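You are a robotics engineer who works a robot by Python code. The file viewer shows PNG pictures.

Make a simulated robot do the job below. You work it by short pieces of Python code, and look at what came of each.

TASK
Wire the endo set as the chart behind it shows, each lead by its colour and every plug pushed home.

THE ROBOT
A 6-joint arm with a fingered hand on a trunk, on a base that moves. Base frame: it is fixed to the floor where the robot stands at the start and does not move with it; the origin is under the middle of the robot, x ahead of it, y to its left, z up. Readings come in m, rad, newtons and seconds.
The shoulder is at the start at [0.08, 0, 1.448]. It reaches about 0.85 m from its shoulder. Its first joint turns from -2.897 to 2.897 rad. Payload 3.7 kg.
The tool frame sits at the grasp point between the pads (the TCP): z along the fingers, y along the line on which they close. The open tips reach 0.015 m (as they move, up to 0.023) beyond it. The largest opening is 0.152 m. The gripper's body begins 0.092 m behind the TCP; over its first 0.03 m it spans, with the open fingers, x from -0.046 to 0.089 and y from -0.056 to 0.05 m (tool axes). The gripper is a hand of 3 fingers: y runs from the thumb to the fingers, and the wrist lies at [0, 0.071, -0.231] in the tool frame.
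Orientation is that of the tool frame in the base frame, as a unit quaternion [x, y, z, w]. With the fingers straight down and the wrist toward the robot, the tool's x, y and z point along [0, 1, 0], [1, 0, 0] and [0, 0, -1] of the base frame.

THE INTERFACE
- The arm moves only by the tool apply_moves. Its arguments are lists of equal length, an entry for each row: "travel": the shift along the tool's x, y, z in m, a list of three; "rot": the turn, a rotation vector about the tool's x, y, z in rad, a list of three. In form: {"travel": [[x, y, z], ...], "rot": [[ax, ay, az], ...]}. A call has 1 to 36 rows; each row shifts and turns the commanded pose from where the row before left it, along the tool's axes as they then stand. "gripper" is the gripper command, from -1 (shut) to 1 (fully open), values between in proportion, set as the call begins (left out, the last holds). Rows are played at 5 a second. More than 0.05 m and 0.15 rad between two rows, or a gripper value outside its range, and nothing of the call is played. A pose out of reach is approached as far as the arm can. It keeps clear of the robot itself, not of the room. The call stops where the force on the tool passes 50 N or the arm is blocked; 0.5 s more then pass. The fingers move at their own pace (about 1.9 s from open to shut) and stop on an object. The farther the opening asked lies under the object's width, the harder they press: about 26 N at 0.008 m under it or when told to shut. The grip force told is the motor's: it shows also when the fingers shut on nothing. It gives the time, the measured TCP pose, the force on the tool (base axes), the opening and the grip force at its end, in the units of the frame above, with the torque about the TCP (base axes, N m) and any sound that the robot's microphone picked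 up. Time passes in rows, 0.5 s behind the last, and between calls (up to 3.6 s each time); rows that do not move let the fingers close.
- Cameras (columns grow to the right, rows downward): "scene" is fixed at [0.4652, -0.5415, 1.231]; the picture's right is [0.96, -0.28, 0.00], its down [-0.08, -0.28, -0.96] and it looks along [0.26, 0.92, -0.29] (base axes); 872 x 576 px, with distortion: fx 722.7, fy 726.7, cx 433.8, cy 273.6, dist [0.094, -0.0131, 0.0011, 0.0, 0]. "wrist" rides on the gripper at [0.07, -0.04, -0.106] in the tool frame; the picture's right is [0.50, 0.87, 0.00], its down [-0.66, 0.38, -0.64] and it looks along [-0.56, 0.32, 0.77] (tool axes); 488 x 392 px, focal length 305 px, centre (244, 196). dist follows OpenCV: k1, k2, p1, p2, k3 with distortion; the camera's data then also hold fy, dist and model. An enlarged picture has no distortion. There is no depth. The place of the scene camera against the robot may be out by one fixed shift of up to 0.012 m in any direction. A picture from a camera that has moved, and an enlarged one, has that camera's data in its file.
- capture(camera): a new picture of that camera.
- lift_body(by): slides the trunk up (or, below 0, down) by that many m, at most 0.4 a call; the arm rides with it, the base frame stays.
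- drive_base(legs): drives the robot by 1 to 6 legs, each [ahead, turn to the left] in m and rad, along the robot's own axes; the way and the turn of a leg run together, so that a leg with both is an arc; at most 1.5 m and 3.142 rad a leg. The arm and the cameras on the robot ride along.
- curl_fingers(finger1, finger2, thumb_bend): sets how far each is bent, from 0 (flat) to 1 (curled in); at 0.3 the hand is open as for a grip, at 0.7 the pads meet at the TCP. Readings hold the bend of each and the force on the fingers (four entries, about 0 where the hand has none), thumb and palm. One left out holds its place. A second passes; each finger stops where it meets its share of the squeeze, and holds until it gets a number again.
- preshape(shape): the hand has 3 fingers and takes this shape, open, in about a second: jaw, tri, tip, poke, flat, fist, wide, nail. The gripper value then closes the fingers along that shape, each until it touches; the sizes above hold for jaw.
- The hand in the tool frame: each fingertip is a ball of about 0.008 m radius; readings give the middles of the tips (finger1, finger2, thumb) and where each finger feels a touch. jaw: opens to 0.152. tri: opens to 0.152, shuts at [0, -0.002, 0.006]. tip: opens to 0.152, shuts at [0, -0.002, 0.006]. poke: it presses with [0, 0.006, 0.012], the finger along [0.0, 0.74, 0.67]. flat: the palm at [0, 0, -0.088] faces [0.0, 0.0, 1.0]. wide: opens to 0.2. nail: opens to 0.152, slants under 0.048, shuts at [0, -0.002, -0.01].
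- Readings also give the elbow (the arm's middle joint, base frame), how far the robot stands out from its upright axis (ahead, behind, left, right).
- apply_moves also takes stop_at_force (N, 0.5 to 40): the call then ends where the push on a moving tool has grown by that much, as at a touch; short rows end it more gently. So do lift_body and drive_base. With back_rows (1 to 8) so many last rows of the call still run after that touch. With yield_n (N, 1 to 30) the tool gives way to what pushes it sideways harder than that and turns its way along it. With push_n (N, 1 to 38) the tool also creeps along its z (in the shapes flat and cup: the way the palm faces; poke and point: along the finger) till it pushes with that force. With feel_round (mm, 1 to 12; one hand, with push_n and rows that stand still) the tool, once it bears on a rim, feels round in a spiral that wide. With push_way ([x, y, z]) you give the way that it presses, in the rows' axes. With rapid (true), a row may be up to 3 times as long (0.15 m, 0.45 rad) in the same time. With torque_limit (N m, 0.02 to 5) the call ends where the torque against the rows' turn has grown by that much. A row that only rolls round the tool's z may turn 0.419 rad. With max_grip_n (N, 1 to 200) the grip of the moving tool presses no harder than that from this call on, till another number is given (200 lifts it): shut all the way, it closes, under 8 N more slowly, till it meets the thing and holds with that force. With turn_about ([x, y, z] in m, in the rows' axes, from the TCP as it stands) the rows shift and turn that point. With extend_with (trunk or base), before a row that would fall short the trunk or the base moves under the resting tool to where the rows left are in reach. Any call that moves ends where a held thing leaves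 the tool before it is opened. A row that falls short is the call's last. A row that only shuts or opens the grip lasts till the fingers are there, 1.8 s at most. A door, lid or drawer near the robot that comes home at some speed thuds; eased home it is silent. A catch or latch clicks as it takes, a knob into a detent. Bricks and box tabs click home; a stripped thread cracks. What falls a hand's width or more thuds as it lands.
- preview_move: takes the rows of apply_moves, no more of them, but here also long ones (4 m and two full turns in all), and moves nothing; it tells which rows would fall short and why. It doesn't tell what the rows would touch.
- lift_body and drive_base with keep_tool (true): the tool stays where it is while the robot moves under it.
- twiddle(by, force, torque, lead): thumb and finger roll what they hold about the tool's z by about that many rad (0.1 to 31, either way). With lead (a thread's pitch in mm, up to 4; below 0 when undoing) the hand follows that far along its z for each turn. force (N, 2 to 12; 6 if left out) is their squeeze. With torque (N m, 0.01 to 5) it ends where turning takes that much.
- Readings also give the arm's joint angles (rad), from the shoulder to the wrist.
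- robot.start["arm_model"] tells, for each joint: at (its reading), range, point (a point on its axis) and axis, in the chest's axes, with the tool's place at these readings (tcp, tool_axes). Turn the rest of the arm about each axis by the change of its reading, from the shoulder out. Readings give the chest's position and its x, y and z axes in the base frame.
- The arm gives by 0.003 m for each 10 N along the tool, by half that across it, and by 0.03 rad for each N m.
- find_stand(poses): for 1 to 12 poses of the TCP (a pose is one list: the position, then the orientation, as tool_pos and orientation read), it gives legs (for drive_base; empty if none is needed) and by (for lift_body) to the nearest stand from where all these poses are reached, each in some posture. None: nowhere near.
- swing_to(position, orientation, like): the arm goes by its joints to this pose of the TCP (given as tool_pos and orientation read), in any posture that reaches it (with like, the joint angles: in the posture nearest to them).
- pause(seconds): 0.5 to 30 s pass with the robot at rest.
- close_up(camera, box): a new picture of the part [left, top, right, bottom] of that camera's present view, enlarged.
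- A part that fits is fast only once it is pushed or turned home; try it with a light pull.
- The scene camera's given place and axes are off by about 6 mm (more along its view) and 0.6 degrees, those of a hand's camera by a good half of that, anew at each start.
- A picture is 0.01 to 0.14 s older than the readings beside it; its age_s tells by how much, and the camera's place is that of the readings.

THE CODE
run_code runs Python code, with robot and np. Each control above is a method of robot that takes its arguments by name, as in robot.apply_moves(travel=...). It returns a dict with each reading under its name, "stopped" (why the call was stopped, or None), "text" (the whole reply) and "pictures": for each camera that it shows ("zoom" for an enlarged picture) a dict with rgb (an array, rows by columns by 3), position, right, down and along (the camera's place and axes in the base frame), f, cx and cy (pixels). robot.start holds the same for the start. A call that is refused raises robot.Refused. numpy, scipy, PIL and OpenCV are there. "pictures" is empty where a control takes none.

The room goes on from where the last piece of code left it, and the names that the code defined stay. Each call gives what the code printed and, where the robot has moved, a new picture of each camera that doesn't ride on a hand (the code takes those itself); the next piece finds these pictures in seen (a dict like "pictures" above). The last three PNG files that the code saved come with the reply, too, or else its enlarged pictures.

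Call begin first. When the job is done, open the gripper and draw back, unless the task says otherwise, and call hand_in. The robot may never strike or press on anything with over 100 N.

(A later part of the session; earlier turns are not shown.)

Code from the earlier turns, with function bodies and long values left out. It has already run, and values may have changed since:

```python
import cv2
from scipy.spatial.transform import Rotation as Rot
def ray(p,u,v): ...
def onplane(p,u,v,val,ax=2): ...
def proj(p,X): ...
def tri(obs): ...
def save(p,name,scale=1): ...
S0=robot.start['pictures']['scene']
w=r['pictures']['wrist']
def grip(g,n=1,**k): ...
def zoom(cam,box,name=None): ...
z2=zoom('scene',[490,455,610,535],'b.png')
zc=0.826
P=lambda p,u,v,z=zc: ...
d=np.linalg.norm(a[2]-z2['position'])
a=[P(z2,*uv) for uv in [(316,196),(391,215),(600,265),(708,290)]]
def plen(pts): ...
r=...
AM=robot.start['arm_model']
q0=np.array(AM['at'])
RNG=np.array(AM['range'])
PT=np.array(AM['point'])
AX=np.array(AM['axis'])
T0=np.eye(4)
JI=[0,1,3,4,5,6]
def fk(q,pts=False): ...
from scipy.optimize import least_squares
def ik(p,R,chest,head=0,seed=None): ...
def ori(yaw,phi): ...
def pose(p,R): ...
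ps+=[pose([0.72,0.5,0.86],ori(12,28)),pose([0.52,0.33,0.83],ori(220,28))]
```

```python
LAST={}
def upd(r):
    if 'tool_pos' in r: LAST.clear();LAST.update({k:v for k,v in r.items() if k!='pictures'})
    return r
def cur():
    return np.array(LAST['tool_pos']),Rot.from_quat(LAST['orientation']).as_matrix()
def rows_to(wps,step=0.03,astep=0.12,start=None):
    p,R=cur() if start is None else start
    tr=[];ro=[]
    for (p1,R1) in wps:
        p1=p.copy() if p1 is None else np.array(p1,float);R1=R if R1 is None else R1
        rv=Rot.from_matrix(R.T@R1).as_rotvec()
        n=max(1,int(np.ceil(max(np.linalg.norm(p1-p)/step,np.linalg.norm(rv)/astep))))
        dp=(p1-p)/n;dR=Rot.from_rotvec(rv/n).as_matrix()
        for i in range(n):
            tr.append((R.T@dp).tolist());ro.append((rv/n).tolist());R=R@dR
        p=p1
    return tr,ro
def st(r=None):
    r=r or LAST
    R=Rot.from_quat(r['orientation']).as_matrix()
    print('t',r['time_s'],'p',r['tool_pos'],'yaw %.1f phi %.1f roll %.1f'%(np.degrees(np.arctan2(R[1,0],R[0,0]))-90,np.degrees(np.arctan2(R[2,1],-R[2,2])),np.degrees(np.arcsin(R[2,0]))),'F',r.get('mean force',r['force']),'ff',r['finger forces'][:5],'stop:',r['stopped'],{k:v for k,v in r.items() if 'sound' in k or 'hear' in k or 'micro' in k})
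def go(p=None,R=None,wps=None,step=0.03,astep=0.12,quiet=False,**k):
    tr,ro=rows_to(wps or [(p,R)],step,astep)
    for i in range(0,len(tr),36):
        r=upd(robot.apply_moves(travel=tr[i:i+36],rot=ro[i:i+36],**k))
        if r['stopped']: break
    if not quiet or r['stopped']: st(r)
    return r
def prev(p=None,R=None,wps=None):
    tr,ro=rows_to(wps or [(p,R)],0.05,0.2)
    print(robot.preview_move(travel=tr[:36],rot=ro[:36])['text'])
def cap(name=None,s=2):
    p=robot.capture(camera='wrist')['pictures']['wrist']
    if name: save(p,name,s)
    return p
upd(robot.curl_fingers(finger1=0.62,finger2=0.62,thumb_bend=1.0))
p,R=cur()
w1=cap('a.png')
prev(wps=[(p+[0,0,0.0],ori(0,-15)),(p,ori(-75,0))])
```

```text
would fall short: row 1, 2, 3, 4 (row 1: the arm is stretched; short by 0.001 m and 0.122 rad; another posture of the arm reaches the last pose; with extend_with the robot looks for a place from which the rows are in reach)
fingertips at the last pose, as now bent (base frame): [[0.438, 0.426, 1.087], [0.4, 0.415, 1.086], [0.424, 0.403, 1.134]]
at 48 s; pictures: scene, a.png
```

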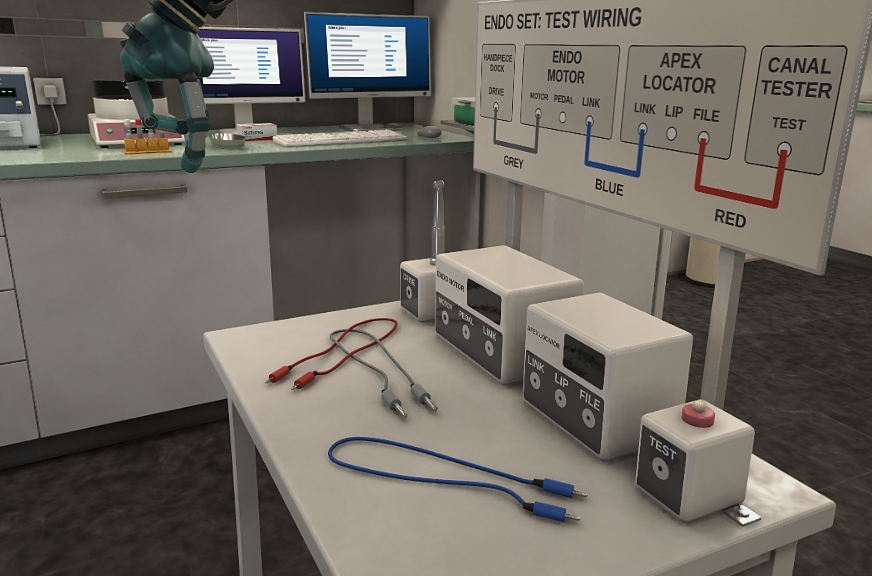

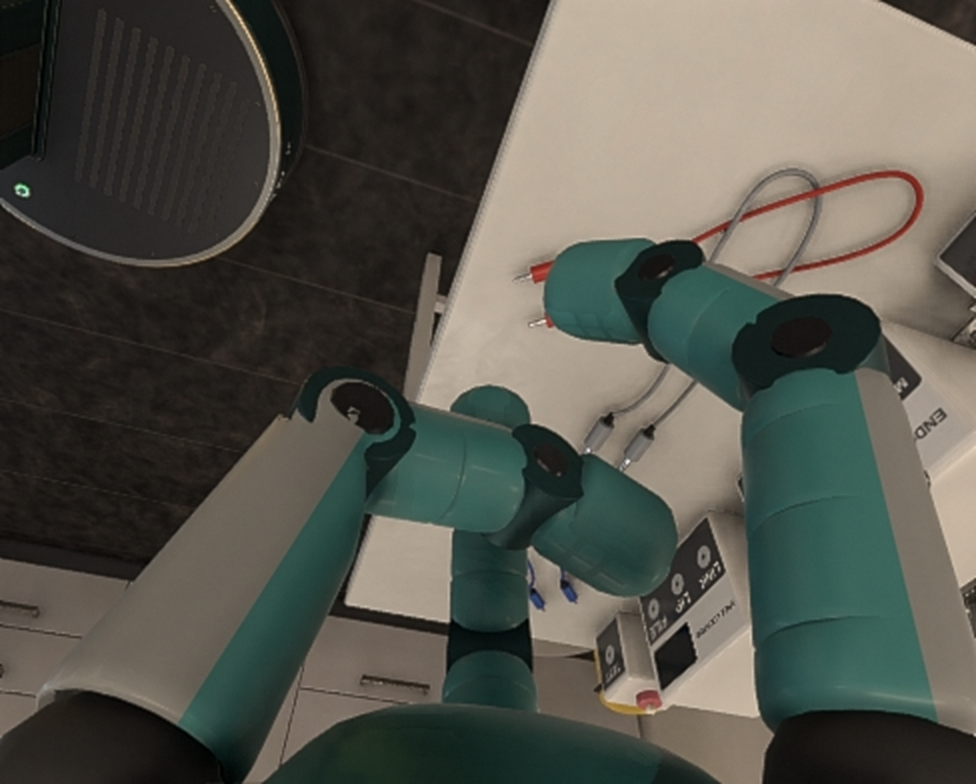

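```python
upd(robot.preshape(shape='jaw'))
p,R=cur()
prev(wps=[(p+[-0.03,-0.02,0.0],ori(-20,5)),(p+[-0.05,-0.03,0],ori(-75,5))])
ch=np.array(LAST['chest position'])
print(ik(p+[-0.05,-0.03,0],ori(-75,5),ch))
```

```text
would fall short: row 1, 2, 3, 4, 5, 6, 7 (row 1: joint 5 at its end (1 is at the shoulder); short by 0.018 m and 0.175 rad; another posture of the arm reaches the last pose; with extend_with the robot looks for a place from which the rows are in reach)
fingertips at the last pose, as now bent (base frame): [[0.436, 0.383, 1.089], [0.314, 0.351, 1.089], [0.347, 0.473, 1.079]]
(array([-0.869 ,  0.6478,  0.    ,  1.5747,  0.5061, -1.8098,  2.4046]), np.float64(5.676030473397684e-11))
at 50 s; pictures: scene
```

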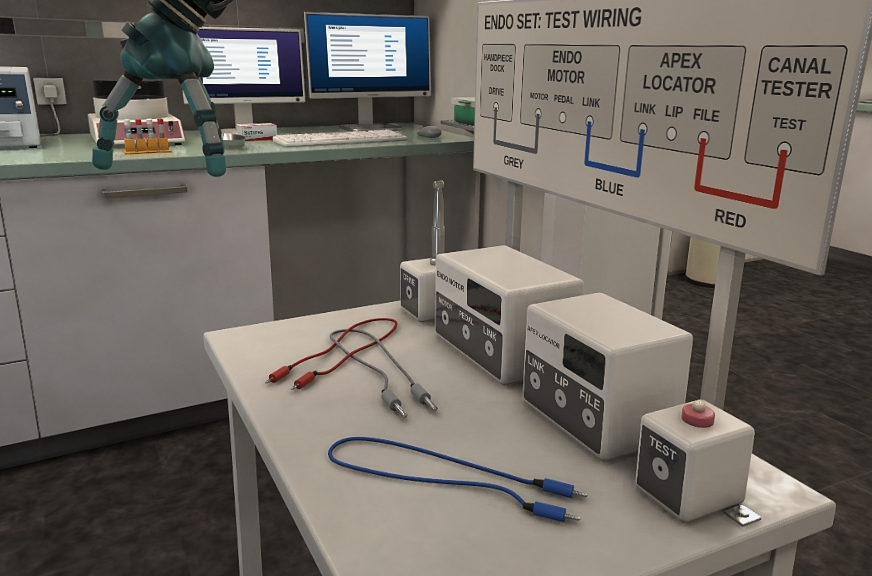

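```python
def swing(p,R,seed=None):
    ch=np.array(LAST['chest position']);hd=np.arctan2(LAST['chest axes'][0][1],LAST['chest axes'][0][0])
    q,e=ik(p,R,ch,hd,seed if seed is not None else LAST['joint angles']);print('ik',q,e)
    ps=pose(p,R)
    r=upd(robot.swing_to(position=ps[:3],orientation=ps[3:],like=q.tolist()));st(r);print(r['joint angles'],r['chest position']);return r
p,R=cur()
swing(p+[-0.05,-0.03,0],ori(-80,10),seed=[-0.869,0.6478,0,1.5747,0.5061,-1.8098,2.4046])
w2=cap('a.png')
```

```text
ik [-0.9083  0.6796  0.      1.5251  0.3928 -1.8166  2.4768] 1.4944741766454504e-08
t 52.6 p [0.3653, 0.402, 1.0925] yaw -80.0 phi 10.0 roll 0.0 F [-0.3, 0.1, 1.5] ff [0.0, 0.1, 0.1, 0.0, 0.1] stop: None {}
[-0.909, 0.677, 0.0, 1.532, 0.393, -1.819, 2.475] [-0.0005, -0.0002, 1.4485]
at 53 s; pictures: scene, a.png
```

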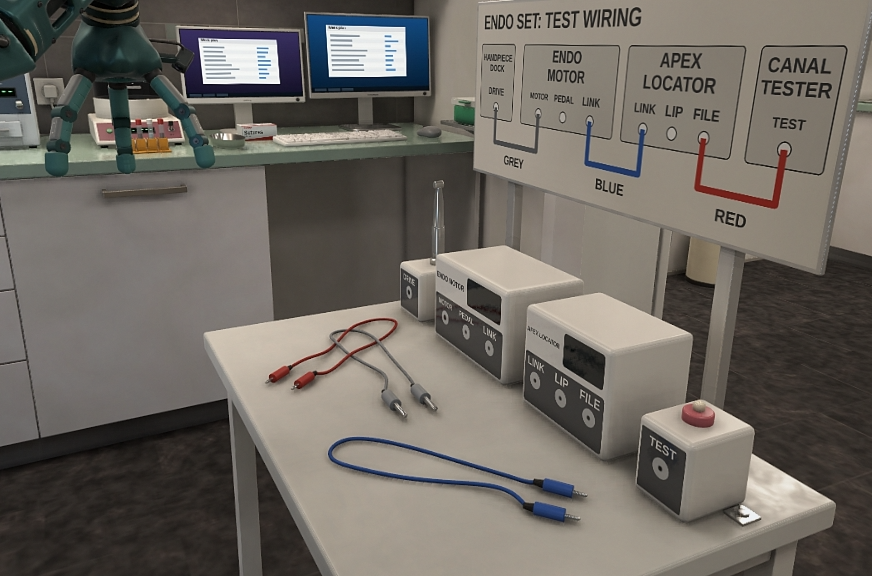

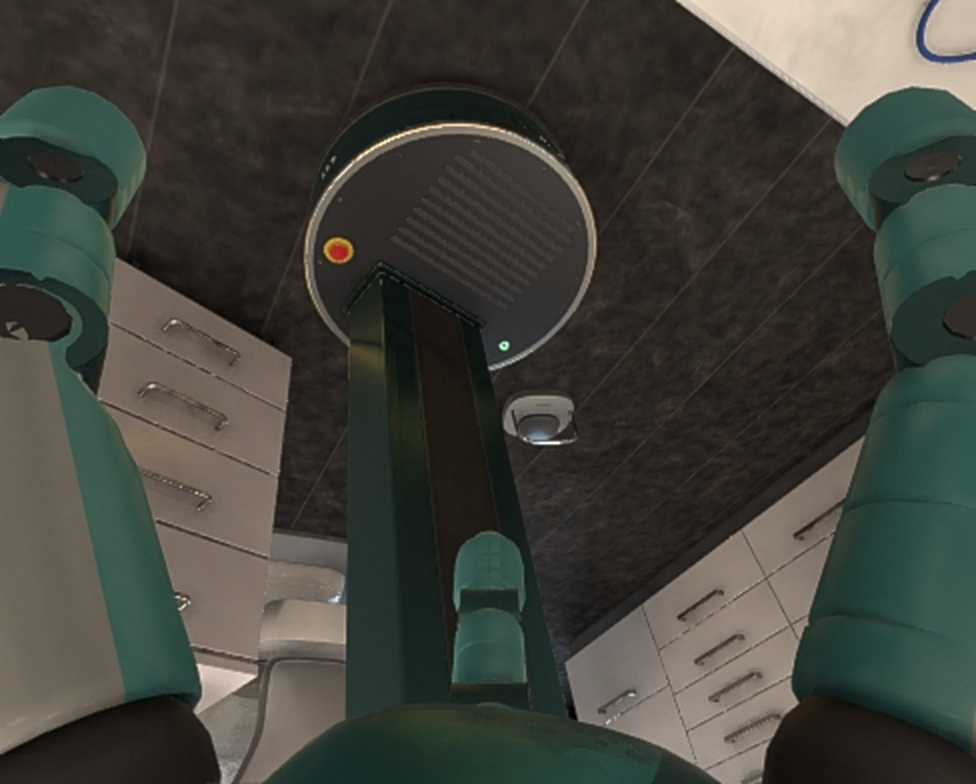

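```python
tg={'TEST':([0.82,-0.02,0.858],12),'TESTup':([0.77,-0.03,0.93],12),'FILE':([0.80,0.08,0.858],12),'LINKa':([0.78,0.175,0.858],12),'LINKm':([0.72,0.27,0.858],12),'MOTOR':([0.73,0.395,0.858],12),'DRIVE':([0.715,0.50,0.858],12),
'b1':([0.727,-0.012,0.828],-38),'b1up':([0.727,-0.012,0.95],-38),'g1':([0.634,0.237,0.828],-85),'g1up':([0.634,0.237,0.95],-85),'r1':([0.513,0.347,0.828],-135),'r1up':([0.513,0.347,0.95],-135),'r2':([0.54,0.32,0.828],-135)}
def test(bx,by,hd,hz,phi=28):
    print('base',bx,by,hd,hz)
    for k,(p,yaw) in tg.items():
        az=np.arctan2(p[1]-by,p[0]-bx-0.08)-hd
        q,e=ik(p,ori(yaw,phi),np.array([bx,by,hz]),hd,[-az,0.5,0,1.3,0,-1.6,-np.radians(yaw)+az+hd])
        print('  %-7s'%k,np.round(q[JI],2),'%.3f'%e)
test(0.27,0.17,0.2,1.45);test(0.32,0.17,0.2,1.47)
```

```text
base 0.27 0.17 0.2 1.45
  TEST    [ 0.67  0.66  0.63 -0.13 -1.45 -0.65] 0.000
  TESTup  [ 0.74  0.43  1.31 -0.15 -1.9  -0.79] 0.000
  FILE    [ 0.48  0.4   1.1  -0.1  -1.68 -0.49] 0.000
  LINKa   [ 0.25  0.27  1.29 -0.06 -1.77 -0.27] 0.000
  LINKm   [-0.02  0.11  1.52  0.   -1.84  0.02] 0.000
  MOTOR   [-0.34  0.29  1.27  0.07 -1.76  0.33] 0.000
  DRIVE   [-0.56  0.48  0.96  0.11 -1.62  0.54] 0.000
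  b1      [ 0.66  0.28  1.17  0.04 -1.65  0.2 ] 0.000
  b1up    [ 0.66  0.22  1.66  0.04 -2.01  0.23] 0.020
  g1      [-0.13  0.01  1.53  0.2  -1.49  1.8 ] 0.000
  g1up    [-0.13  0.03  1.97  0.22 -1.94  1.9 ] 0.000
  r1      [-0.5  -0.06  1.6   0.09 -1.33  3.  ] 0.018
  r1up    [-0.5  -0.04  2.04  0.08 -1.79  3.  ] 0.024
  r2      [-0.44 -0.05  1.59  0.03 -1.33  2.99] 0.000
base 0.32 0.17 0.2 1.47
  TEST    [ 0.72  0.46  0.91 -0.14 -1.53 -0.71] 0.000
  TESTup  [ 0.8   0.3   1.46 -0.16 -1.89 -0.85] 0.000
  FILE    [ 0.51  0.24  1.26 -0.1  -1.69 -0.52] 0.000
  LINKa   [ 0.26  0.12  1.43 -0.06 -1.75 -0.27] 0.000
  LINKm   [-0.06 -0.03  1.61  0.01 -1.79  0.06] 0.000
  MOTOR   [-0.41  0.16  1.38  0.08 -1.73  0.4 ] 0.000
  DRIVE   [-0.64  0.36  1.08  0.12 -1.61  0.63] 0.000
  b1      [ 0.73  0.15  1.28  0.03 -1.63  0.14] 0.000
  b1up    [ 0.72  0.09  1.78  0.03 -2.01  0.15] 0.015
  g1      [-0.2  -0.12  1.58  0.2  -1.4   1.85] 0.000
  g1up    [-0.2  -0.12  2.05  0.21 -1.86  1.95] 0.000
  r1      [-0.55 -0.16  1.61  0.15 -1.24  3.  ] 0.034
  r1up    [-0.53 -0.17  2.09  0.14 -1.69  3.  ] 0.043
  r2      [-0.49 -0.15  1.61  0.08 -1.25  3.  ] 0.014
at 53 s; pictures: none, as the robot has not moved
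```

```python
swing([0.42,0.0,1.05],ori(0,50),seed=[0,0.3,0,1.8,0,-1.8,0])
r=upd(robot.drive_base(legs=[[0,0.579],[0.311,0],[0,-0.379]]));st(r);print(r['chest position'],r['chest axes'],r['robot x, y, heading'])
w3=cap('a.png')
```

```text
ik [-0.0012 -0.188   0.      2.4205 -0.0004 -2.0071  0.001 ] 0.011544397901441003
Traceback (most recent call last):
  File "code13", line 2, in <module>
    swing([0.42,0.0,1.05],ori(0,50),seed=[0,0.3,0,1.8,0,-1.8,0])
    ~~~~~^^^^^^^^^^^^^^^^^^^^^^^^^^^^^^^^^^^^^^^^^^^^^^^^^^^^^^^
  File "code11", line 6, in swing
    r=upd(robot.swing_to(position=ps[:3],orientation=ps[3:],like=q.tolist()));st(r);print(r['joint angles'],r['chest position']);return r
          ~~~~~~~~~~~~~~^^^^^^^^^^^^^^^^^^^^^^^^^^^^^^^^^^^^^^^^^^^^^^^^^^^^
Refused: it found no way there; nothing moved
at 53 s; pictures: scene
```

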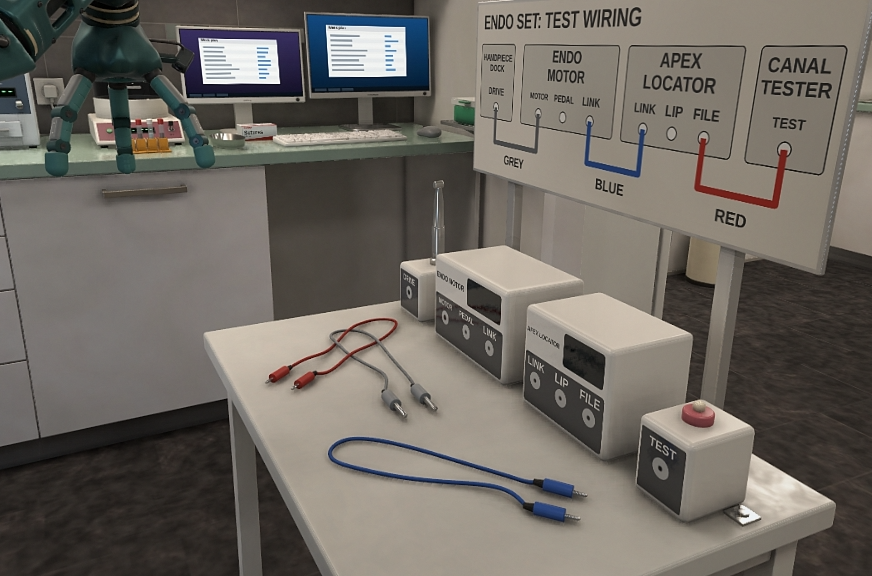

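```python
swing([0.44,0.0,1.0],ori(0,55),seed=[0,0.0,0,2.0,0,-1.8,0])
r=upd(robot.drive_base(legs=[[0,0.579],[0.311,0],[0,-0.379]]));st(r);print(r['chest position'],r['chest axes'],r['robot x, y, heading'])
w3=cap('a.png')
```

```text
ik [-0.0012 -0.2155  0.      2.2368 -0.0005 -1.7595  0.001 ] 1.2215134592743959e-08
t 55.9 p [0.4394, -0.0003, 0.9999] yaw 0.4 phi 55.0 roll 0.1 F [-0.3, -0.2, 0.1] ff [0.0, 0.1, 0.0, 0.1, 0.1] stop: None {}
[0.003, -0.216, 0.0, 2.239, 0.003, -1.759, -0.007] [-0.0005, -0.0004, 1.4485]
t 61.0 p [0.6927, 0.2563, 0.9996] yaw 11.4 phi 55.0 roll 0.1 F [0.1, -0.2, -0.5] ff [0.1, 0.1, 0.0, 0.1, 0.0] stop: None {}
[0.2616, 0.171, 1.4484] [[0.9806, 0.1959, 0.0004], [-0.1959, 0.9806, -0.0001], [-0.0004, 0.0001, 1.0]] [0.2614, 0.1686, 0.196]
at 61 s; pictures: scene, a.png
```

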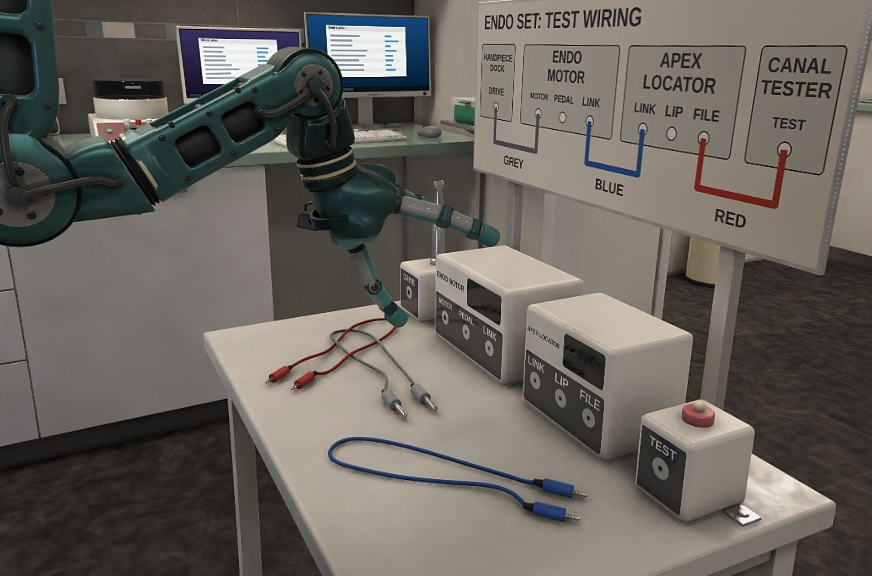

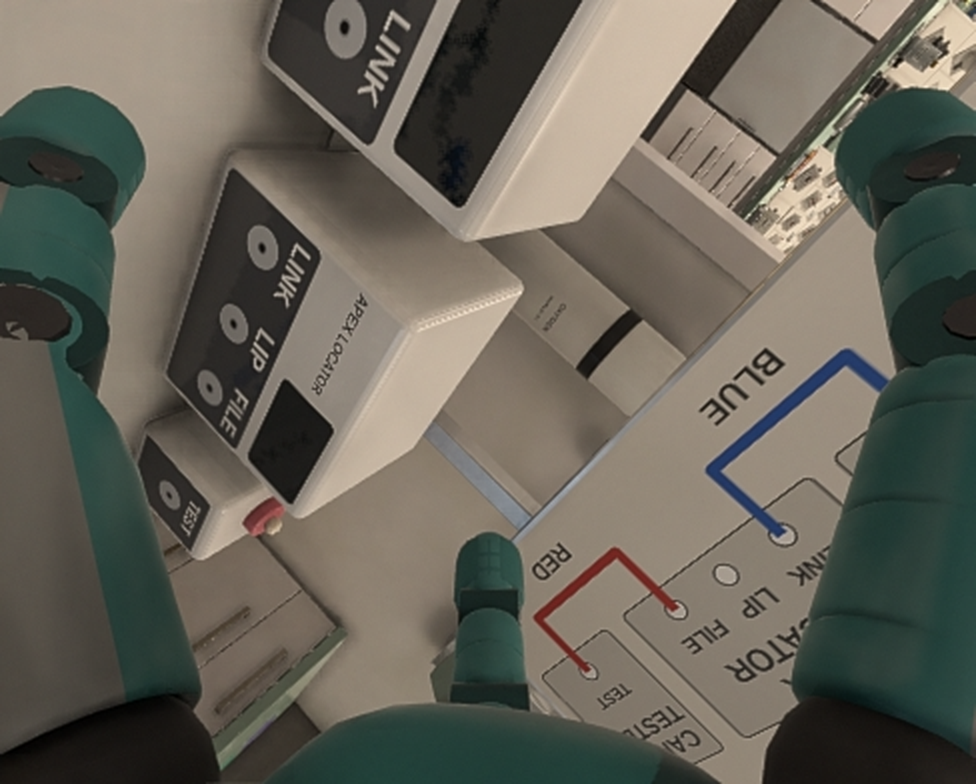

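```python
SOCK={'DRIVE':[0.729,0.50,0.862],'MOTOR':[0.7499,0.3987,0.8618],'PEDAL':[0.7626,0.3391,0.8608],'LINKm':[0.7746,0.28,0.8599],'LINKa':[0.7958,0.1789,0.8576],'LIP':[0.8054,0.1317,0.8573],'FILE':[0.8163,0.0836,0.8564],'TEST':[0.8362,-0.0182,0.8558]}
SOCK['DRIVE']=list(onplane(S0,409,292,0.862));print(SOCK['DRIVE'])
SOCK={k:np.array(v) for k,v in SOCK.items()}
def zoomat(cam,p,X,size):
    u,v=proj(p,X); H,W=p['rgb'].shape[:2]
    s=size*p['f']/((np.array(X)-p['position'])@p['along'])
    h=max(s,H/6); wd=h*W/H
    l=np.clip(u-wd/2,0,W-wd);t=np.clip(v-h/2,0,H-h)
    return zoom(cam,[l,t,l+wd,t+h])
def ring(z,X):
    g=cv2.GaussianBlur(np.asarray(z['rgb']).astype(np.float32).mean(2),(0,0),1.0)
    u,v=proj(z,X); sc=z['f']/((np.array(X)-z['position'])@z['along'])
    H,W=g.shape;best=None
    for th in np.arange(60,170,6):
        cs,hi=cv2.findContours((g>th).astype(np.uint8),cv2.RETR_CCOMP,cv2.CHAIN_APPROX_NONE)
        for c,h in zip(cs,hi[0] if hi is not None else []):
            if h[3]!=-1 or h[2]==-1 or len(c)<30: continue
            e=cv2.fitEllipse(c);a=max(e[1])/sc
            if not 0.014<a<0.026 or np.hypot(e[0][0]-u,e[0][1]-v)/sc>0.018: continue
            A=cv2.contourArea(c);fit=abs(A/(np.pi*e[1][0]*e[1][1]/4)-1)
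            hull=cv2.contourArea(cv2.convexHull(c))
            if fit<0.02 and A/hull>0.96:
                best=(best or [])+[(e[0][0],e[0][1],a)]
    return None if not best else np.median(best,axis=0)
OBS=[]
def look(cam):
    p=robot.capture(camera=cam)['pictures'][cam];H,W=p['rgb'].shape[:2];got=[]
    for k,X in SOCK.items():
        if (X-p['position'])@p['along']<0.05: continue
        u,v=proj(p,X)
        if not(10<u<W-10 and 10<v<H-10): continue
        z=zoomat(cam,p,X,0.05);c=ring(z,X)
        if c is not None:
            OBS.append(dict(cam=cam,k=k,p={a:b for a,b in z.items() if a!='rgb'},uv=c[:2]+0.5,tool=cur()));got.append((k,round(c[2]*1000,1)))
    print(cam,got);return p
look('wrist')
for i,(p,yaw,phi) in enumerate([([0.64,0.12,0.97],12,35),([0.66,0.05,0.95],55,25),([0.60,0.20,0.95],60,25),([0.58,0.36,0.95],65,25),([0.58,0.42,0.96],20,35)]):
    go(p,ori(yaw,phi));upd(robot.pause(seconds=0.5));pp=look('wrist')
    if i in(1,3,4): save(pp,f'v{i}.png',2)
```

```text
[np.float64(0.7306488796111836), np.float64(0.5288081412913205), np.float64(0.862)]
wrist [('LINKm', np.float64(21.9)), ('LINKa', np.float64(20.8)), ('LIP', np.float64(20.4)), ('FILE', np.float64(20.3)), ('TEST', np.float64(20.0))]
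t 62.0 p [0.6591, 0.1721, 0.981] yaw 12.1 phi 43.1 roll -0.1 F [0.1, 0.4, 0.3] ff [0.0, 0.0, 0.1, 0.1, 0.0] stop: None {}
wrist [('LINKa', np.float64(21.2)), ('LIP', np.float64(20.5)), ('FILE', np.float64(20.2)), ('TEST', np.float64(20.0))]
t 63.0 p [0.6587, 0.1634, 0.9761] yaw 15.1 phi 42.0 roll -0.5 F [-0.2, 0.2, -0.7] ff [0.0, 0.0, 0.0, 0.0, 0.0] stop: None {}
wrist [('LINKa', np.float64(21.1)), ('LIP', np.float64(20.4)), ('FILE', np.float64(20.1)), ('TEST', np.float64(20.1))]
t 64.0 p [0.6557, 0.1669, 0.9718] yaw 18.2 phi 41.0 roll -1.1 F [0.2, -0.1, -0.8] ff [0.0, 0.1, 0.0, 0.0, 0.0] stop: None {}
wrist [('LINKa', np.float64(20.9)), ('LIP', np.float64(20.3)), ('FILE', np.float64(20.0)), ('TEST', np.float64(20.1))]
t 65.1 p [0.648, 0.1826, 0.9693] yaw 22.0 phi 40.0 roll -1.9 F [0.3, 0.3, 0.5] ff [0.0, 0.1, 0.1, 0.1, 0.1] stop: None {}
wrist [('LINKm', np.float64(22.8)), ('LINKa', np.float64(20.5)), ('LIP', np.float64(20.1)), ('FILE', np.float64(20.0)), ('TEST', np.float64(20.2))]
t 66.8 p [0.6311, 0.2436, 0.9643] yaw 21.2 phi 39.5 roll -1.5 F [-0.1, -0.4, 0.2] ff [0.0, 0.0, 0.0, 0.1, 0.0] stop: None {}
wrist [('PEDAL', np.float64(22.2)), ('LINKm', np.float64(20.9)), ('LINKa', np.float64(19.9)), ('LIP', np.float64(19.9)), ('FILE', np.float64(20.0)), ('TEST', np.float64(20.3))]
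at 67 s; pictures: scene, v1.png, v3.png, v4.png
```

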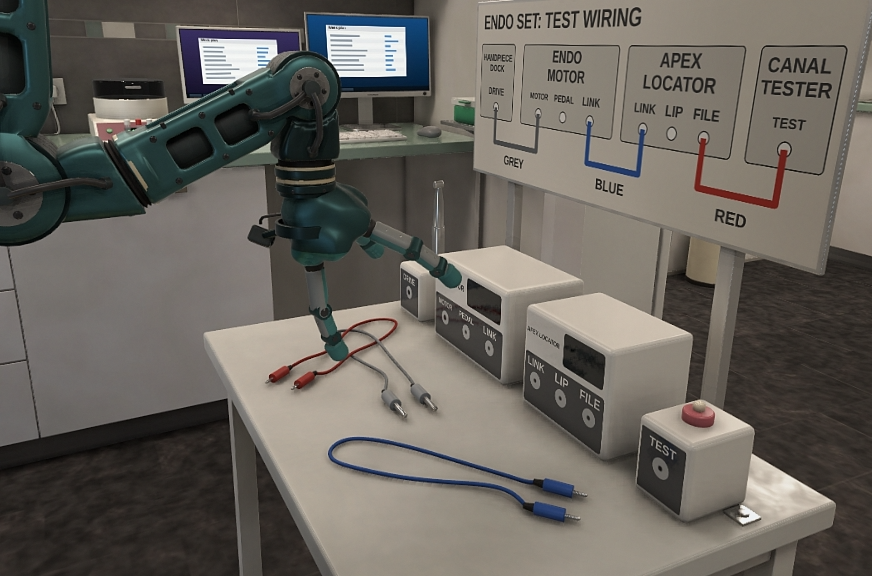

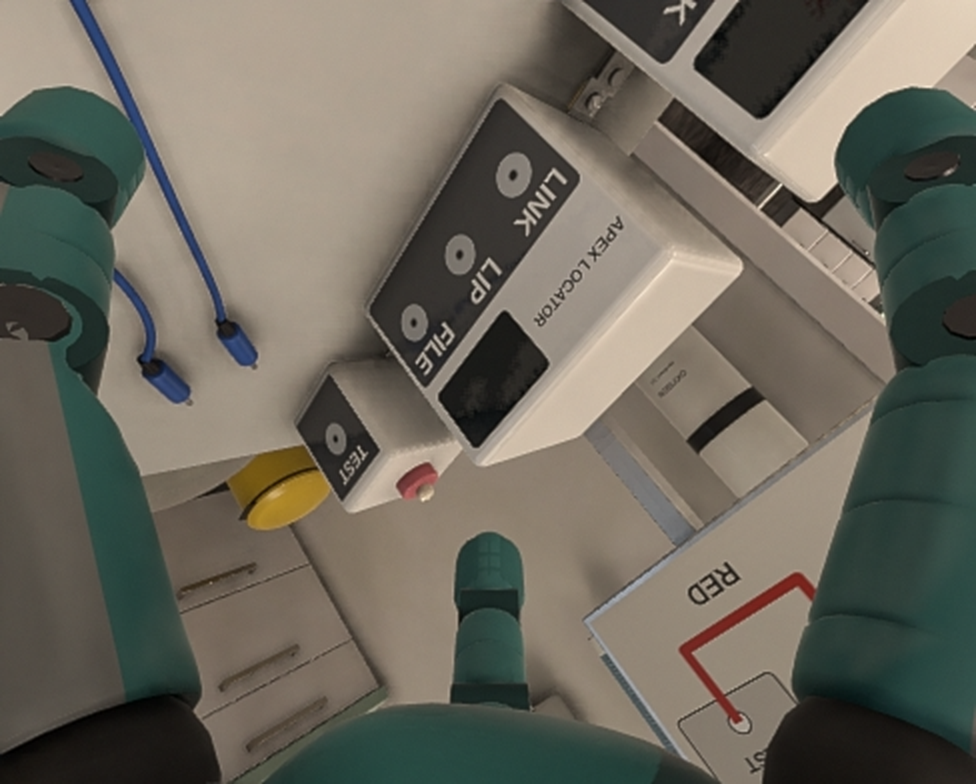

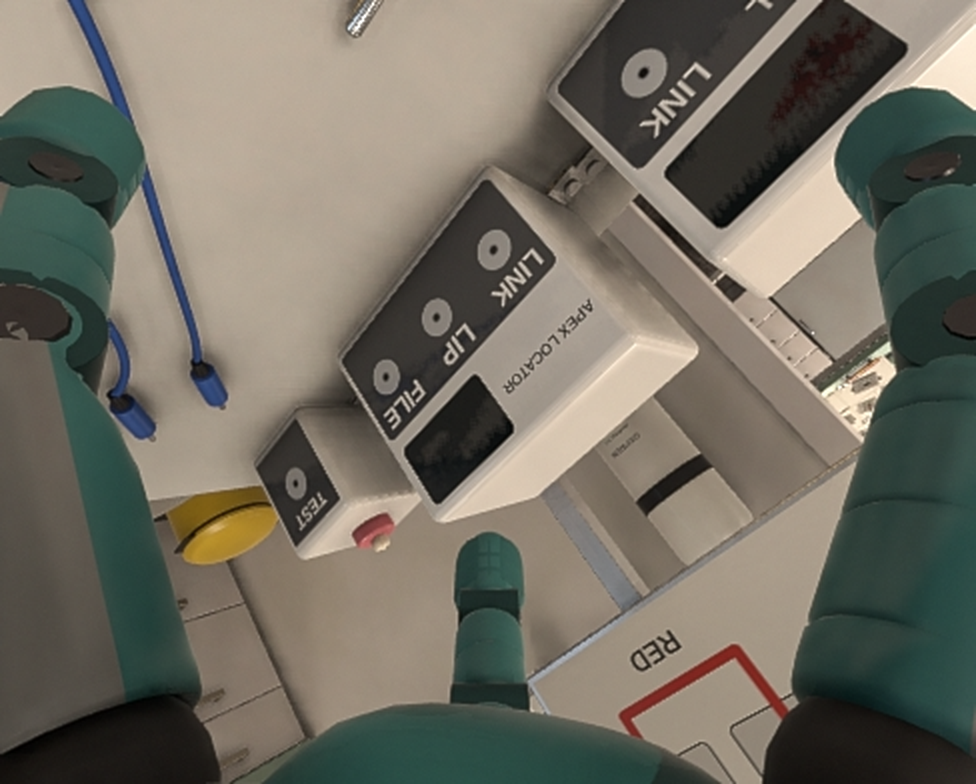

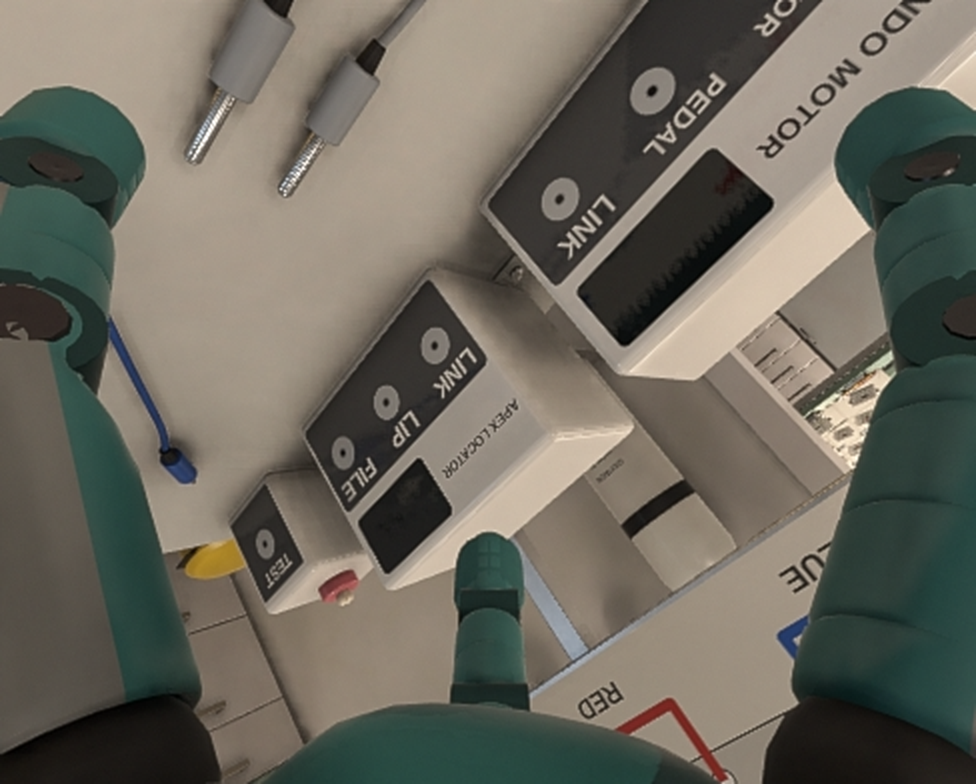

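```python
r=upd(robot.lift_body(by=0.028));print(r['text'])
def chest():
    return np.array(LAST['chest position']),np.arctan2(LAST['chest axes'][0][1],LAST['chest axes'][0][0])
def chk(wps,verbose=True):
    tr,ro=rows_to(wps,0.04,0.2);p,R=cur();q=np.array(LAST['joint angles']);ch,hd=chest();bad=0;qs=[]
    for t,a in zip(tr,ro):
        p=p+R@t;R=R@Rot.from_rotvec(a).as_matrix();q,e=ik(p,R,ch,hd,q);bad=max(bad,e);qs.append(q[JI])
    qs=np.array(qs)
    if verbose: print('chk err %.4f'%bad,'end',np.round(qs[-1],2),'min q5 %.2f'%qs[:,4].min(),'min elbow %.2f'%qs[:,2].min())
    return bad
def go(p=None,R=None,wps=None,step=0.03,astep=0.12,quiet=False,check=True,**k):
    wps=wps or [(p,R)]
    if check and chk(wps,False)>0.003:
        chk(wps);raise Exception('unreachable')
    tr,ro=rows_to(wps,step,astep)
    for i in range(0,len(tr),36):
        r=upd(robot.apply_moves(travel=tr[i:i+36],rot=ro[i:i+36],**k))
        extra=[l for l in r['text'].split('\n') if l.split(':')[0] not in KNOWN]
        if extra: print(extra)
        if r['stopped'] or any('short' in l for l in extra): break
    if not quiet or r['stopped']: st(r)
    return r
KNOWN={'time_s','tool_pos','orientation','force','mean force','wrist_torque','grip_width','grasp_force','shape','bend','finger forces','fingertips','joint angles','elbow',"joints allow a turn about the tool's z of",'trunk travel left (down, up)','robot x, y, heading','stands out','chest position','chest axes'}
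for p,yaw,phi in [([0.68,0.08,0.95],50,35),([0.66,0.20,0.95],60,30),([0.62,0.36,0.95],65,30),([0.62,0.44,0.95],30,35),([0.62,0.44,0.95],80,20),([0.66,0.3,0.95],-20,35),([0.70,0.1,0.95],12,30)]:
    chk([(p,ori(yaw,phi))])
```

```text
time_s: 68.3
tool_pos: [0.6301, 0.2442, 0.9931]
orientation: [0.528, 0.779, 0.272, 0.201]
force: [0.8, 0.3, -0.8]
wrist_torque: [0.01, 0.0, 0.03]
grip_width: 0.1518
grasp_force: 0.0
shape: jaw
bend: [0.3, 0.3, 0.3]
finger forces: [0.0, 0.0, 0.0, 0.0, 0.1, 0.0]
fingertips: [[0.0727, 0.0419, 0.0063], [-0.073, 0.0422, 0.0055], [-0.0012, -0.0848, 0.0066]]
joint angles: [0.059, -0.236, 0.0, 2.251, -0.03, -2.019, -0.25]
elbow: [0.296, 0.1801, 1.1329]
trunk travel left (down, up): [-0.837, 0.003]
robot x, y, heading: [0.2614, 0.1686, 0.196]
stands out: [0.44, 0.268, 0.304, 0.304]
chest position: [0.2615, 0.1715, 1.4732]
chest axes: [[0.9805, 0.1965, -0.0001], [-0.1965, 0.9805, 0.0], [0.0001, 0.0, 1.0]]
chk err 0.0002 end [ 0.71  0.12  1.74 -0.09 -1.88 -1.41] min q5 -2.01 min elbow 1.74
chk err 0.0029 end [ 0.31  0.    1.9  -0.17 -1.97 -1.23] min q5 -2.01 min elbow 1.90
chk err 0.0057 end [-0.25 -0.04  1.93 -0.12 -2.01 -0.74] min q5 -2.01 min elbow 1.93
chk err 0.0016 end [-0.59  0.03  1.85  0.02 -1.96  0.27] min q5 -2.01 min elbow 1.85
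chk err 0.0233 end [-0.5   0.17  1.67 -0.24 -2.01 -0.8 ] min q5 -2.01 min elbow 1.67
chk err 0.0013 end [-0.31 -0.03  1.91  0.07 -1.94  0.88] min q5 -2.01 min elbow 1.91
chk err 0.0067 end [ 0.51  0.07  1.81 -0.09 -2.01 -0.56] min q5 -2.01 min elbow 1.81
at 68 s; pictures: scene
```

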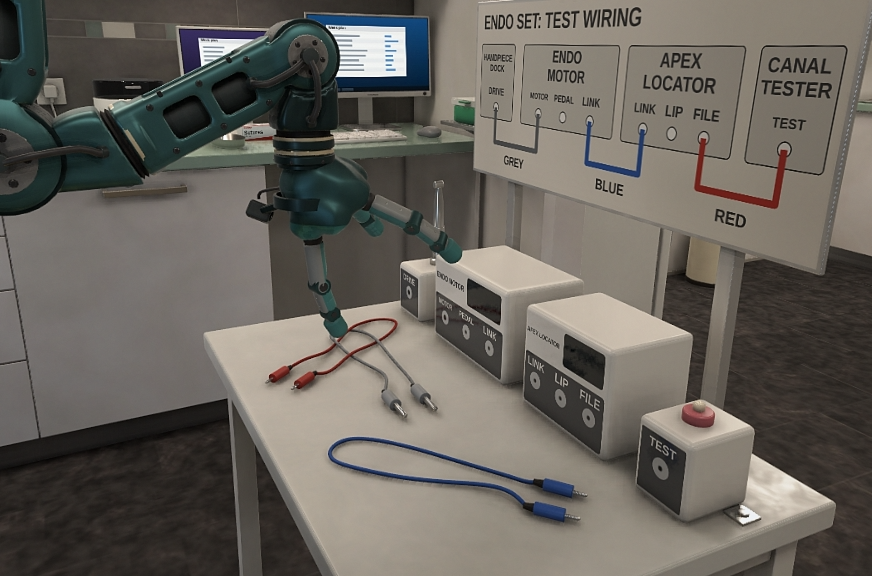

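```python
go([0.63,0.244,0.95],ori(21,42))
for i,(p,yaw,phi) in enumerate([([0.68,0.08,0.95],50,37),([0.70,0.03,0.95],85,33),([0.65,0.20,0.94],65,32),([0.61,0.36,0.94],65,33),([0.60,0.45,0.94],75,33),([0.61,0.46,0.94],30,37),([0.66,0.42,0.94],-15,37),([0.68,0.25,0.94],-25,33)]):
    go(p,ori(yaw,phi));upd(robot.pause(seconds=0.5));pp=look('wrist')
    if i in(1,4,6): save(pp,f'v{i}.png',2)
```

```text
t 69.1 p [0.6315, 0.2428, 0.9498] yaw 21.5 phi 41.9 roll 0.2 F [0.0, 0.0, 0.6] ff [0.0, 0.1, 0.1, 0.0, 0.0] stop: None {}
t 70.9 p [0.6785, 0.081, 0.9505] yaw 50.0 phi 36.7 roll -0.0 F [-0.2, -0.1, 0.5] ff [0.0, 0.1, 0.0, 0.1, 0.0] stop: None {}
wrist [('PEDAL', np.float64(22.1)), ('LINKm', np.float64(21.4)), ('LINKa', np.float64(20.3)), ('LIP', np.float64(20.0)), ('FILE', np.float64(20.0)), ('TEST', np.float64(20.9))]
t 73.0 p [0.7013, 0.0276, 0.9492] yaw 84.9 phi 33.3 roll -0.2 F [-0.7, 0.0, 0.3] ff [0.0, 0.0, 0.1, 0.1, 0.1] stop: None {}
wrist [('MOTOR', np.float64(20.6)), ('PEDAL', np.float64(20.3)), ('LINKm', np.float64(20.1)), ('LINKa', np.float64(19.8)), ('LIP', np.float64(19.9)), ('FILE', np.float64(20.2)), ('TEST', np.float64(20.7))]
t 75.4 p [0.6493, 0.2002, 0.9399] yaw 65.0 phi 31.7 roll 0.0 F [0.4, -0.5, 0.3] ff [0.0, 0.0, 0.1, 0.1, 0.1] stop: None {}
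wrist [('MOTOR', np.float64(20.5)), ('PEDAL', np.float64(20.0)), ('LINKm', np.float64(19.8)), ('LINKa', np.float64(20.6)), ('LIP', np.float64(21.7))]
t 77.6 p [0.6102, 0.3605, 0.9405] yaw 64.9 phi 33.1 roll -0.1 F [-1.1, -0.5, -0.3] ff [0.0, 0.0, 0.1, 0.1, 0.1] stop: None {}
wrist [('DRIVE', np.float64(20.6)), ('MOTOR', np.float64(19.7)), ('PEDAL', np.float64(20.3)), ('LINKm', np.float64(22.1))]
t 79.3 p [0.5989, 0.4498, 0.9394] yaw 75.0 phi 32.9 roll 0.2 F [-0.6, 0.6, 0.6] ff [0.1, 0.0, 0.0, 0.0, 0.1] stop: None {}
wrist [('DRIVE', np.float64(20.3)), ('MOTOR', np.float64(21.9))]
t 81.5 p [0.6105, 0.4606, 0.9409] yaw 29.8 phi 37.2 roll -0.2 F [0.6, -1.0, 1.5] ff [0.1, 0.1, 0.1, 0.0, 0.1] stop: None {}
wrist [('DRIVE', np.float64(20.6)), ('MOTOR', np.float64(19.6)), ('PEDAL', np.float64(19.9)), ('LINKm', np.float64(20.3))]
t 83.9 p [0.6602, 0.4195, 0.9395] yaw -15.2 phi 37.0 roll -0.3 F [-0.7, 0.6, -0.5] ff [0.0, 0.0, 0.0, 0.0, 0.1] stop: None {}
wrist [('MOTOR', np.float64(20.4)), ('PEDAL', np.float64(19.9)), ('LINKm', np.float64(19.8)), ('LINKa', np.float64(19.9)), ('LIP', np.float64(19.9)), ('FILE', np.float64(19.7)), ('TEST', np.float64(21.1))]
t 85.9 p [0.68, 0.249, 0.9407] yaw -24.8 phi 33.0 roll 0.1 F [-0.6, -0.6, -0.4] ff [0.0, 0.0, 0.0, 0.0, 0.0] stop: None {}
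wrist [('LINKa', np.float64(20.1)), ('LIP', np.float64(19.8)), ('FILE', np.float64(20.0)), ('TEST', np.float64(20.1))]
at 86 s; pictures: scene, v1.png, v4.png, v6.png
```

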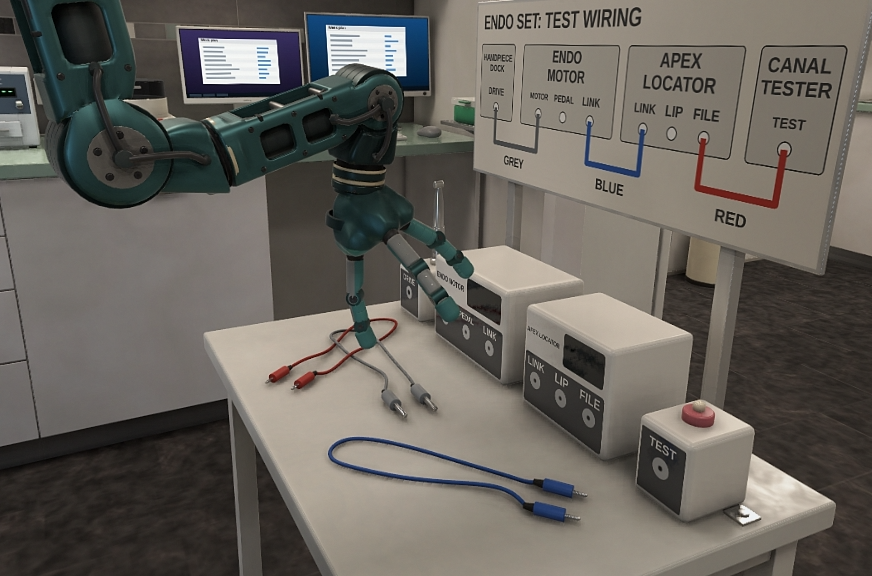

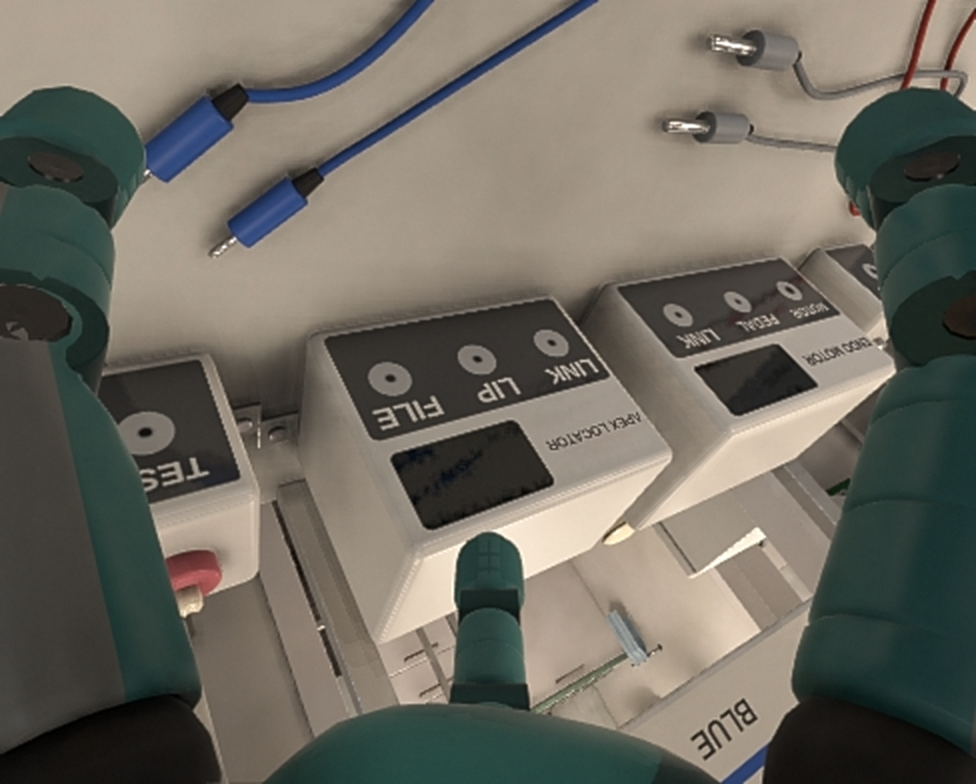

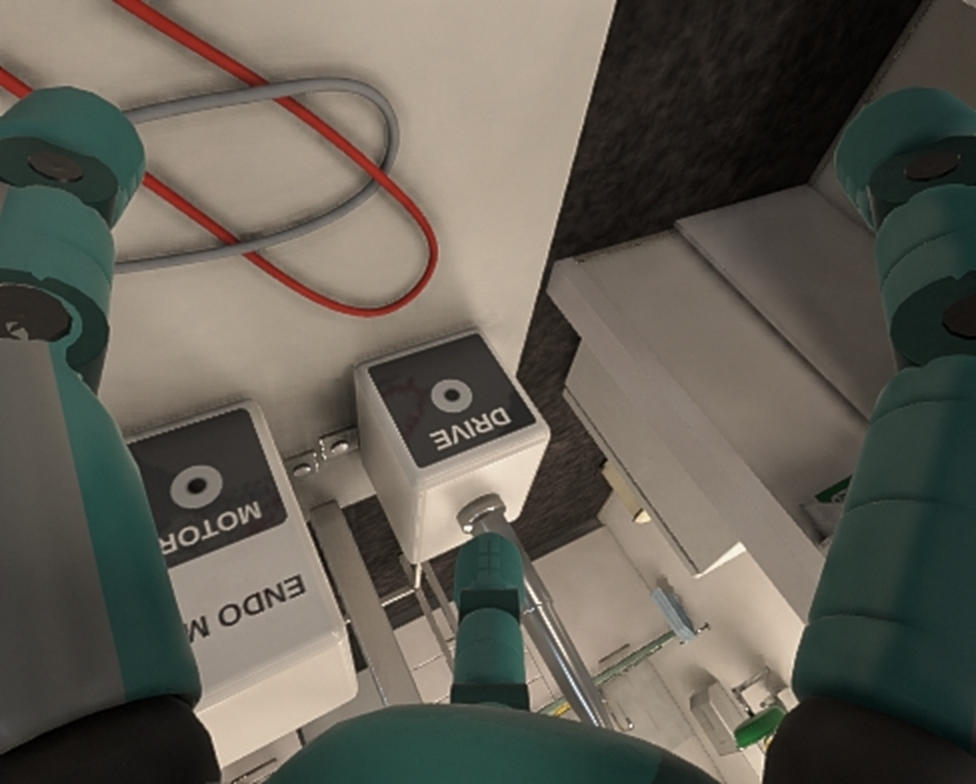

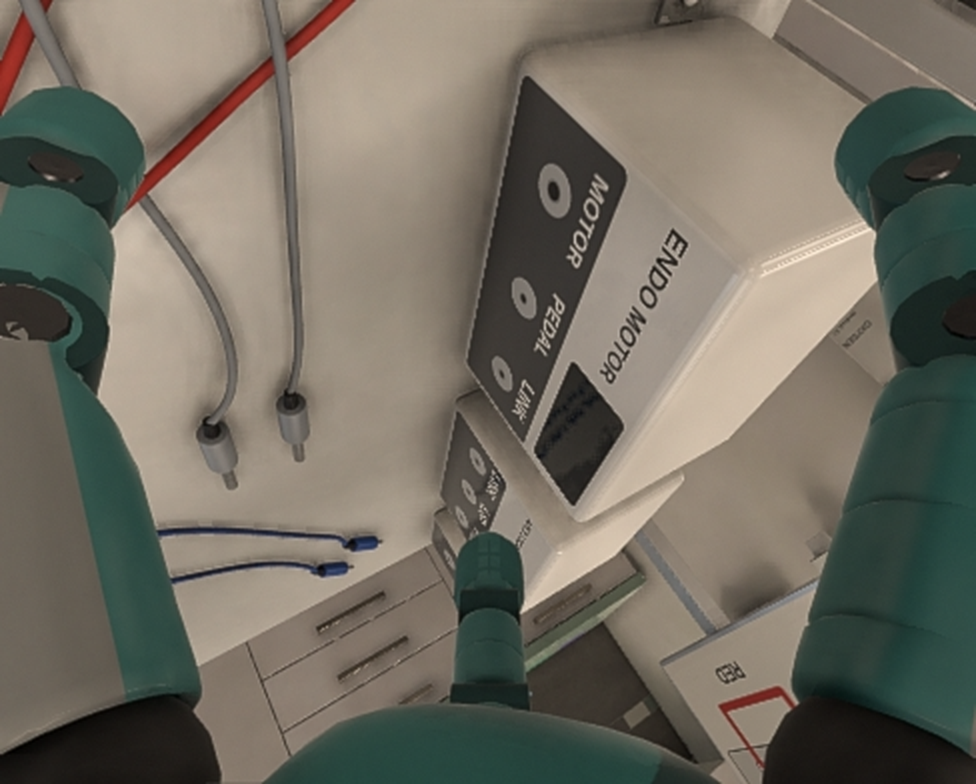

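```python
go([0.60,0.22,0.94],ori(12,42));upd(robot.pause(seconds=0.5));look('wrist');look('scene')
names=list(SOCK)
def corr(p,d):
    Rc=np.c_[p['right'],p['down'],p['along']];U,_,Vt=np.linalg.svd(Rc);Rc=U@Vt
    q=dict(p);q['position']=np.array(p['position'])+Rc@d[:3]
    Rn=Rc@Rot.from_rotvec(d[3:6]).as_matrix();q['right'],q['down'],q['along']=Rn.T
    return q
views={}
for o in OBS:
    o['v']=views.setdefault((o['cam'],tuple(np.round(o['p']['position'],4))),len(views))
NV=len(views);print(NV,len(OBS))
def resid(x,show=False):
    dw,ds=x[:6],x[6:12];X=x[12:12+24].reshape(8,3);dv=x[36:].reshape(NV,6);out=[]
    for o in OBS:
        p=corr(o['p'],dw+dv[o['v']] if o['cam']=='wrist' else ds)
        c,d=ray(p,*o['uv']);Y=X[names.index(o['k'])]-c
        e=Y-d*(Y@d);out+=[e@p['right']/1.5e-4,e@p['down']/1.5e-4]
    if show: print('rms mm',np.sqrt(np.mean(np.square(out)))*0.15,np.abs(out).max()*0.15)
    return np.r_[out,dw[:3]/0.004,dw[3:]/0.007,ds[:3]/0.009,ds[3:]/0.011,(dv[:,:3]/0.0003).ravel(),(dv[:,3:]/0.0015).ravel()]
x0=np.r_[np.zeros(12),np.array([SOCK[k] for k in names]).ravel(),np.zeros(NV*6)]
sol=least_squares(resid,x0,x_scale=0.001,loss='soft_l1',max_nfev=25);resid(sol.x,True)
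DW,DS=sol.x[:6],sol.x[6:12];print(DW,DS)
cov=np.linalg.inv(sol.jac.T@sol.jac);print('sd',np.sqrt(np.diag(cov))[:18])
for k,X in zip(names,sol.x[12:36].reshape(8,3)): SOCK[k]=X;print(k,X)
print(sol.x[36:].reshape(NV,6).std(0))
```

```text
["out of reach, approached as far as the arm can: row 6 (row 6: the arm would meet the robot's body; short by 0.005 m and 0.035 rad)"]
t 88.2 p [0.606, 0.2215, 0.94] yaw 10.0 phi 41.3 roll 0.3 F [-0.7, -0.6, 0.1] ff [0.1, 0.0, 0.0, 0.0, 0.1] stop: None {}
wrist [('LINKm', np.float64(22.1)), ('LINKa', np.float64(20.0)), ('LIP', np.float64(19.9)), ('FILE', np.float64(20.0)), ('TEST', np.float64(20.2))]
scene [('MOTOR', np.float64(20.4)), ('PEDAL', np.float64(20.3)), ('LINKm', np.float64(20.4)), ('LINKa', np.float64(20.6)), ('LIP', np.float64(20.7)), ('FILE', np.float64(21.0)), ('TEST', np.float64(21.6))]
16 79
rms mm 0.09314829048403873 0.6733960604018846
[-0.0004  0.003  -0.0048  0.0062  0.0016  0.0036] [-0.0017 -0.0038  0.0097 -0.007   0.0002 -0.0055]
sd [0.0013 0.0014 0.001  0.0021 0.0018 0.0015 0.005  0.006  0.0056 0.0055
 0.0046 0.0088 0.0017 0.0014 0.0022 0.0005 0.0006 0.002 ]
DRIVE [0.7268 0.5181 0.8608]
MOTOR [0.7513 0.4005 0.8595]
PEDAL [0.7631 0.3413 0.8591]
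LINKm [0.7749 0.2819 0.8587]
LINKa [0.7951 0.1809 0.858 ]
LIP [0.8046 0.1331 0.8577]
FILE [0.8141 0.0853 0.8574]
TEST [ 0.8341 -0.0162  0.857 ]
[0.0007 0.0004 0.0005 0.0012 0.0011 0.0006]
at 89 s; pictures: scene, 210_zoom.png, 211_zoom.png, 212_zoom.png
```

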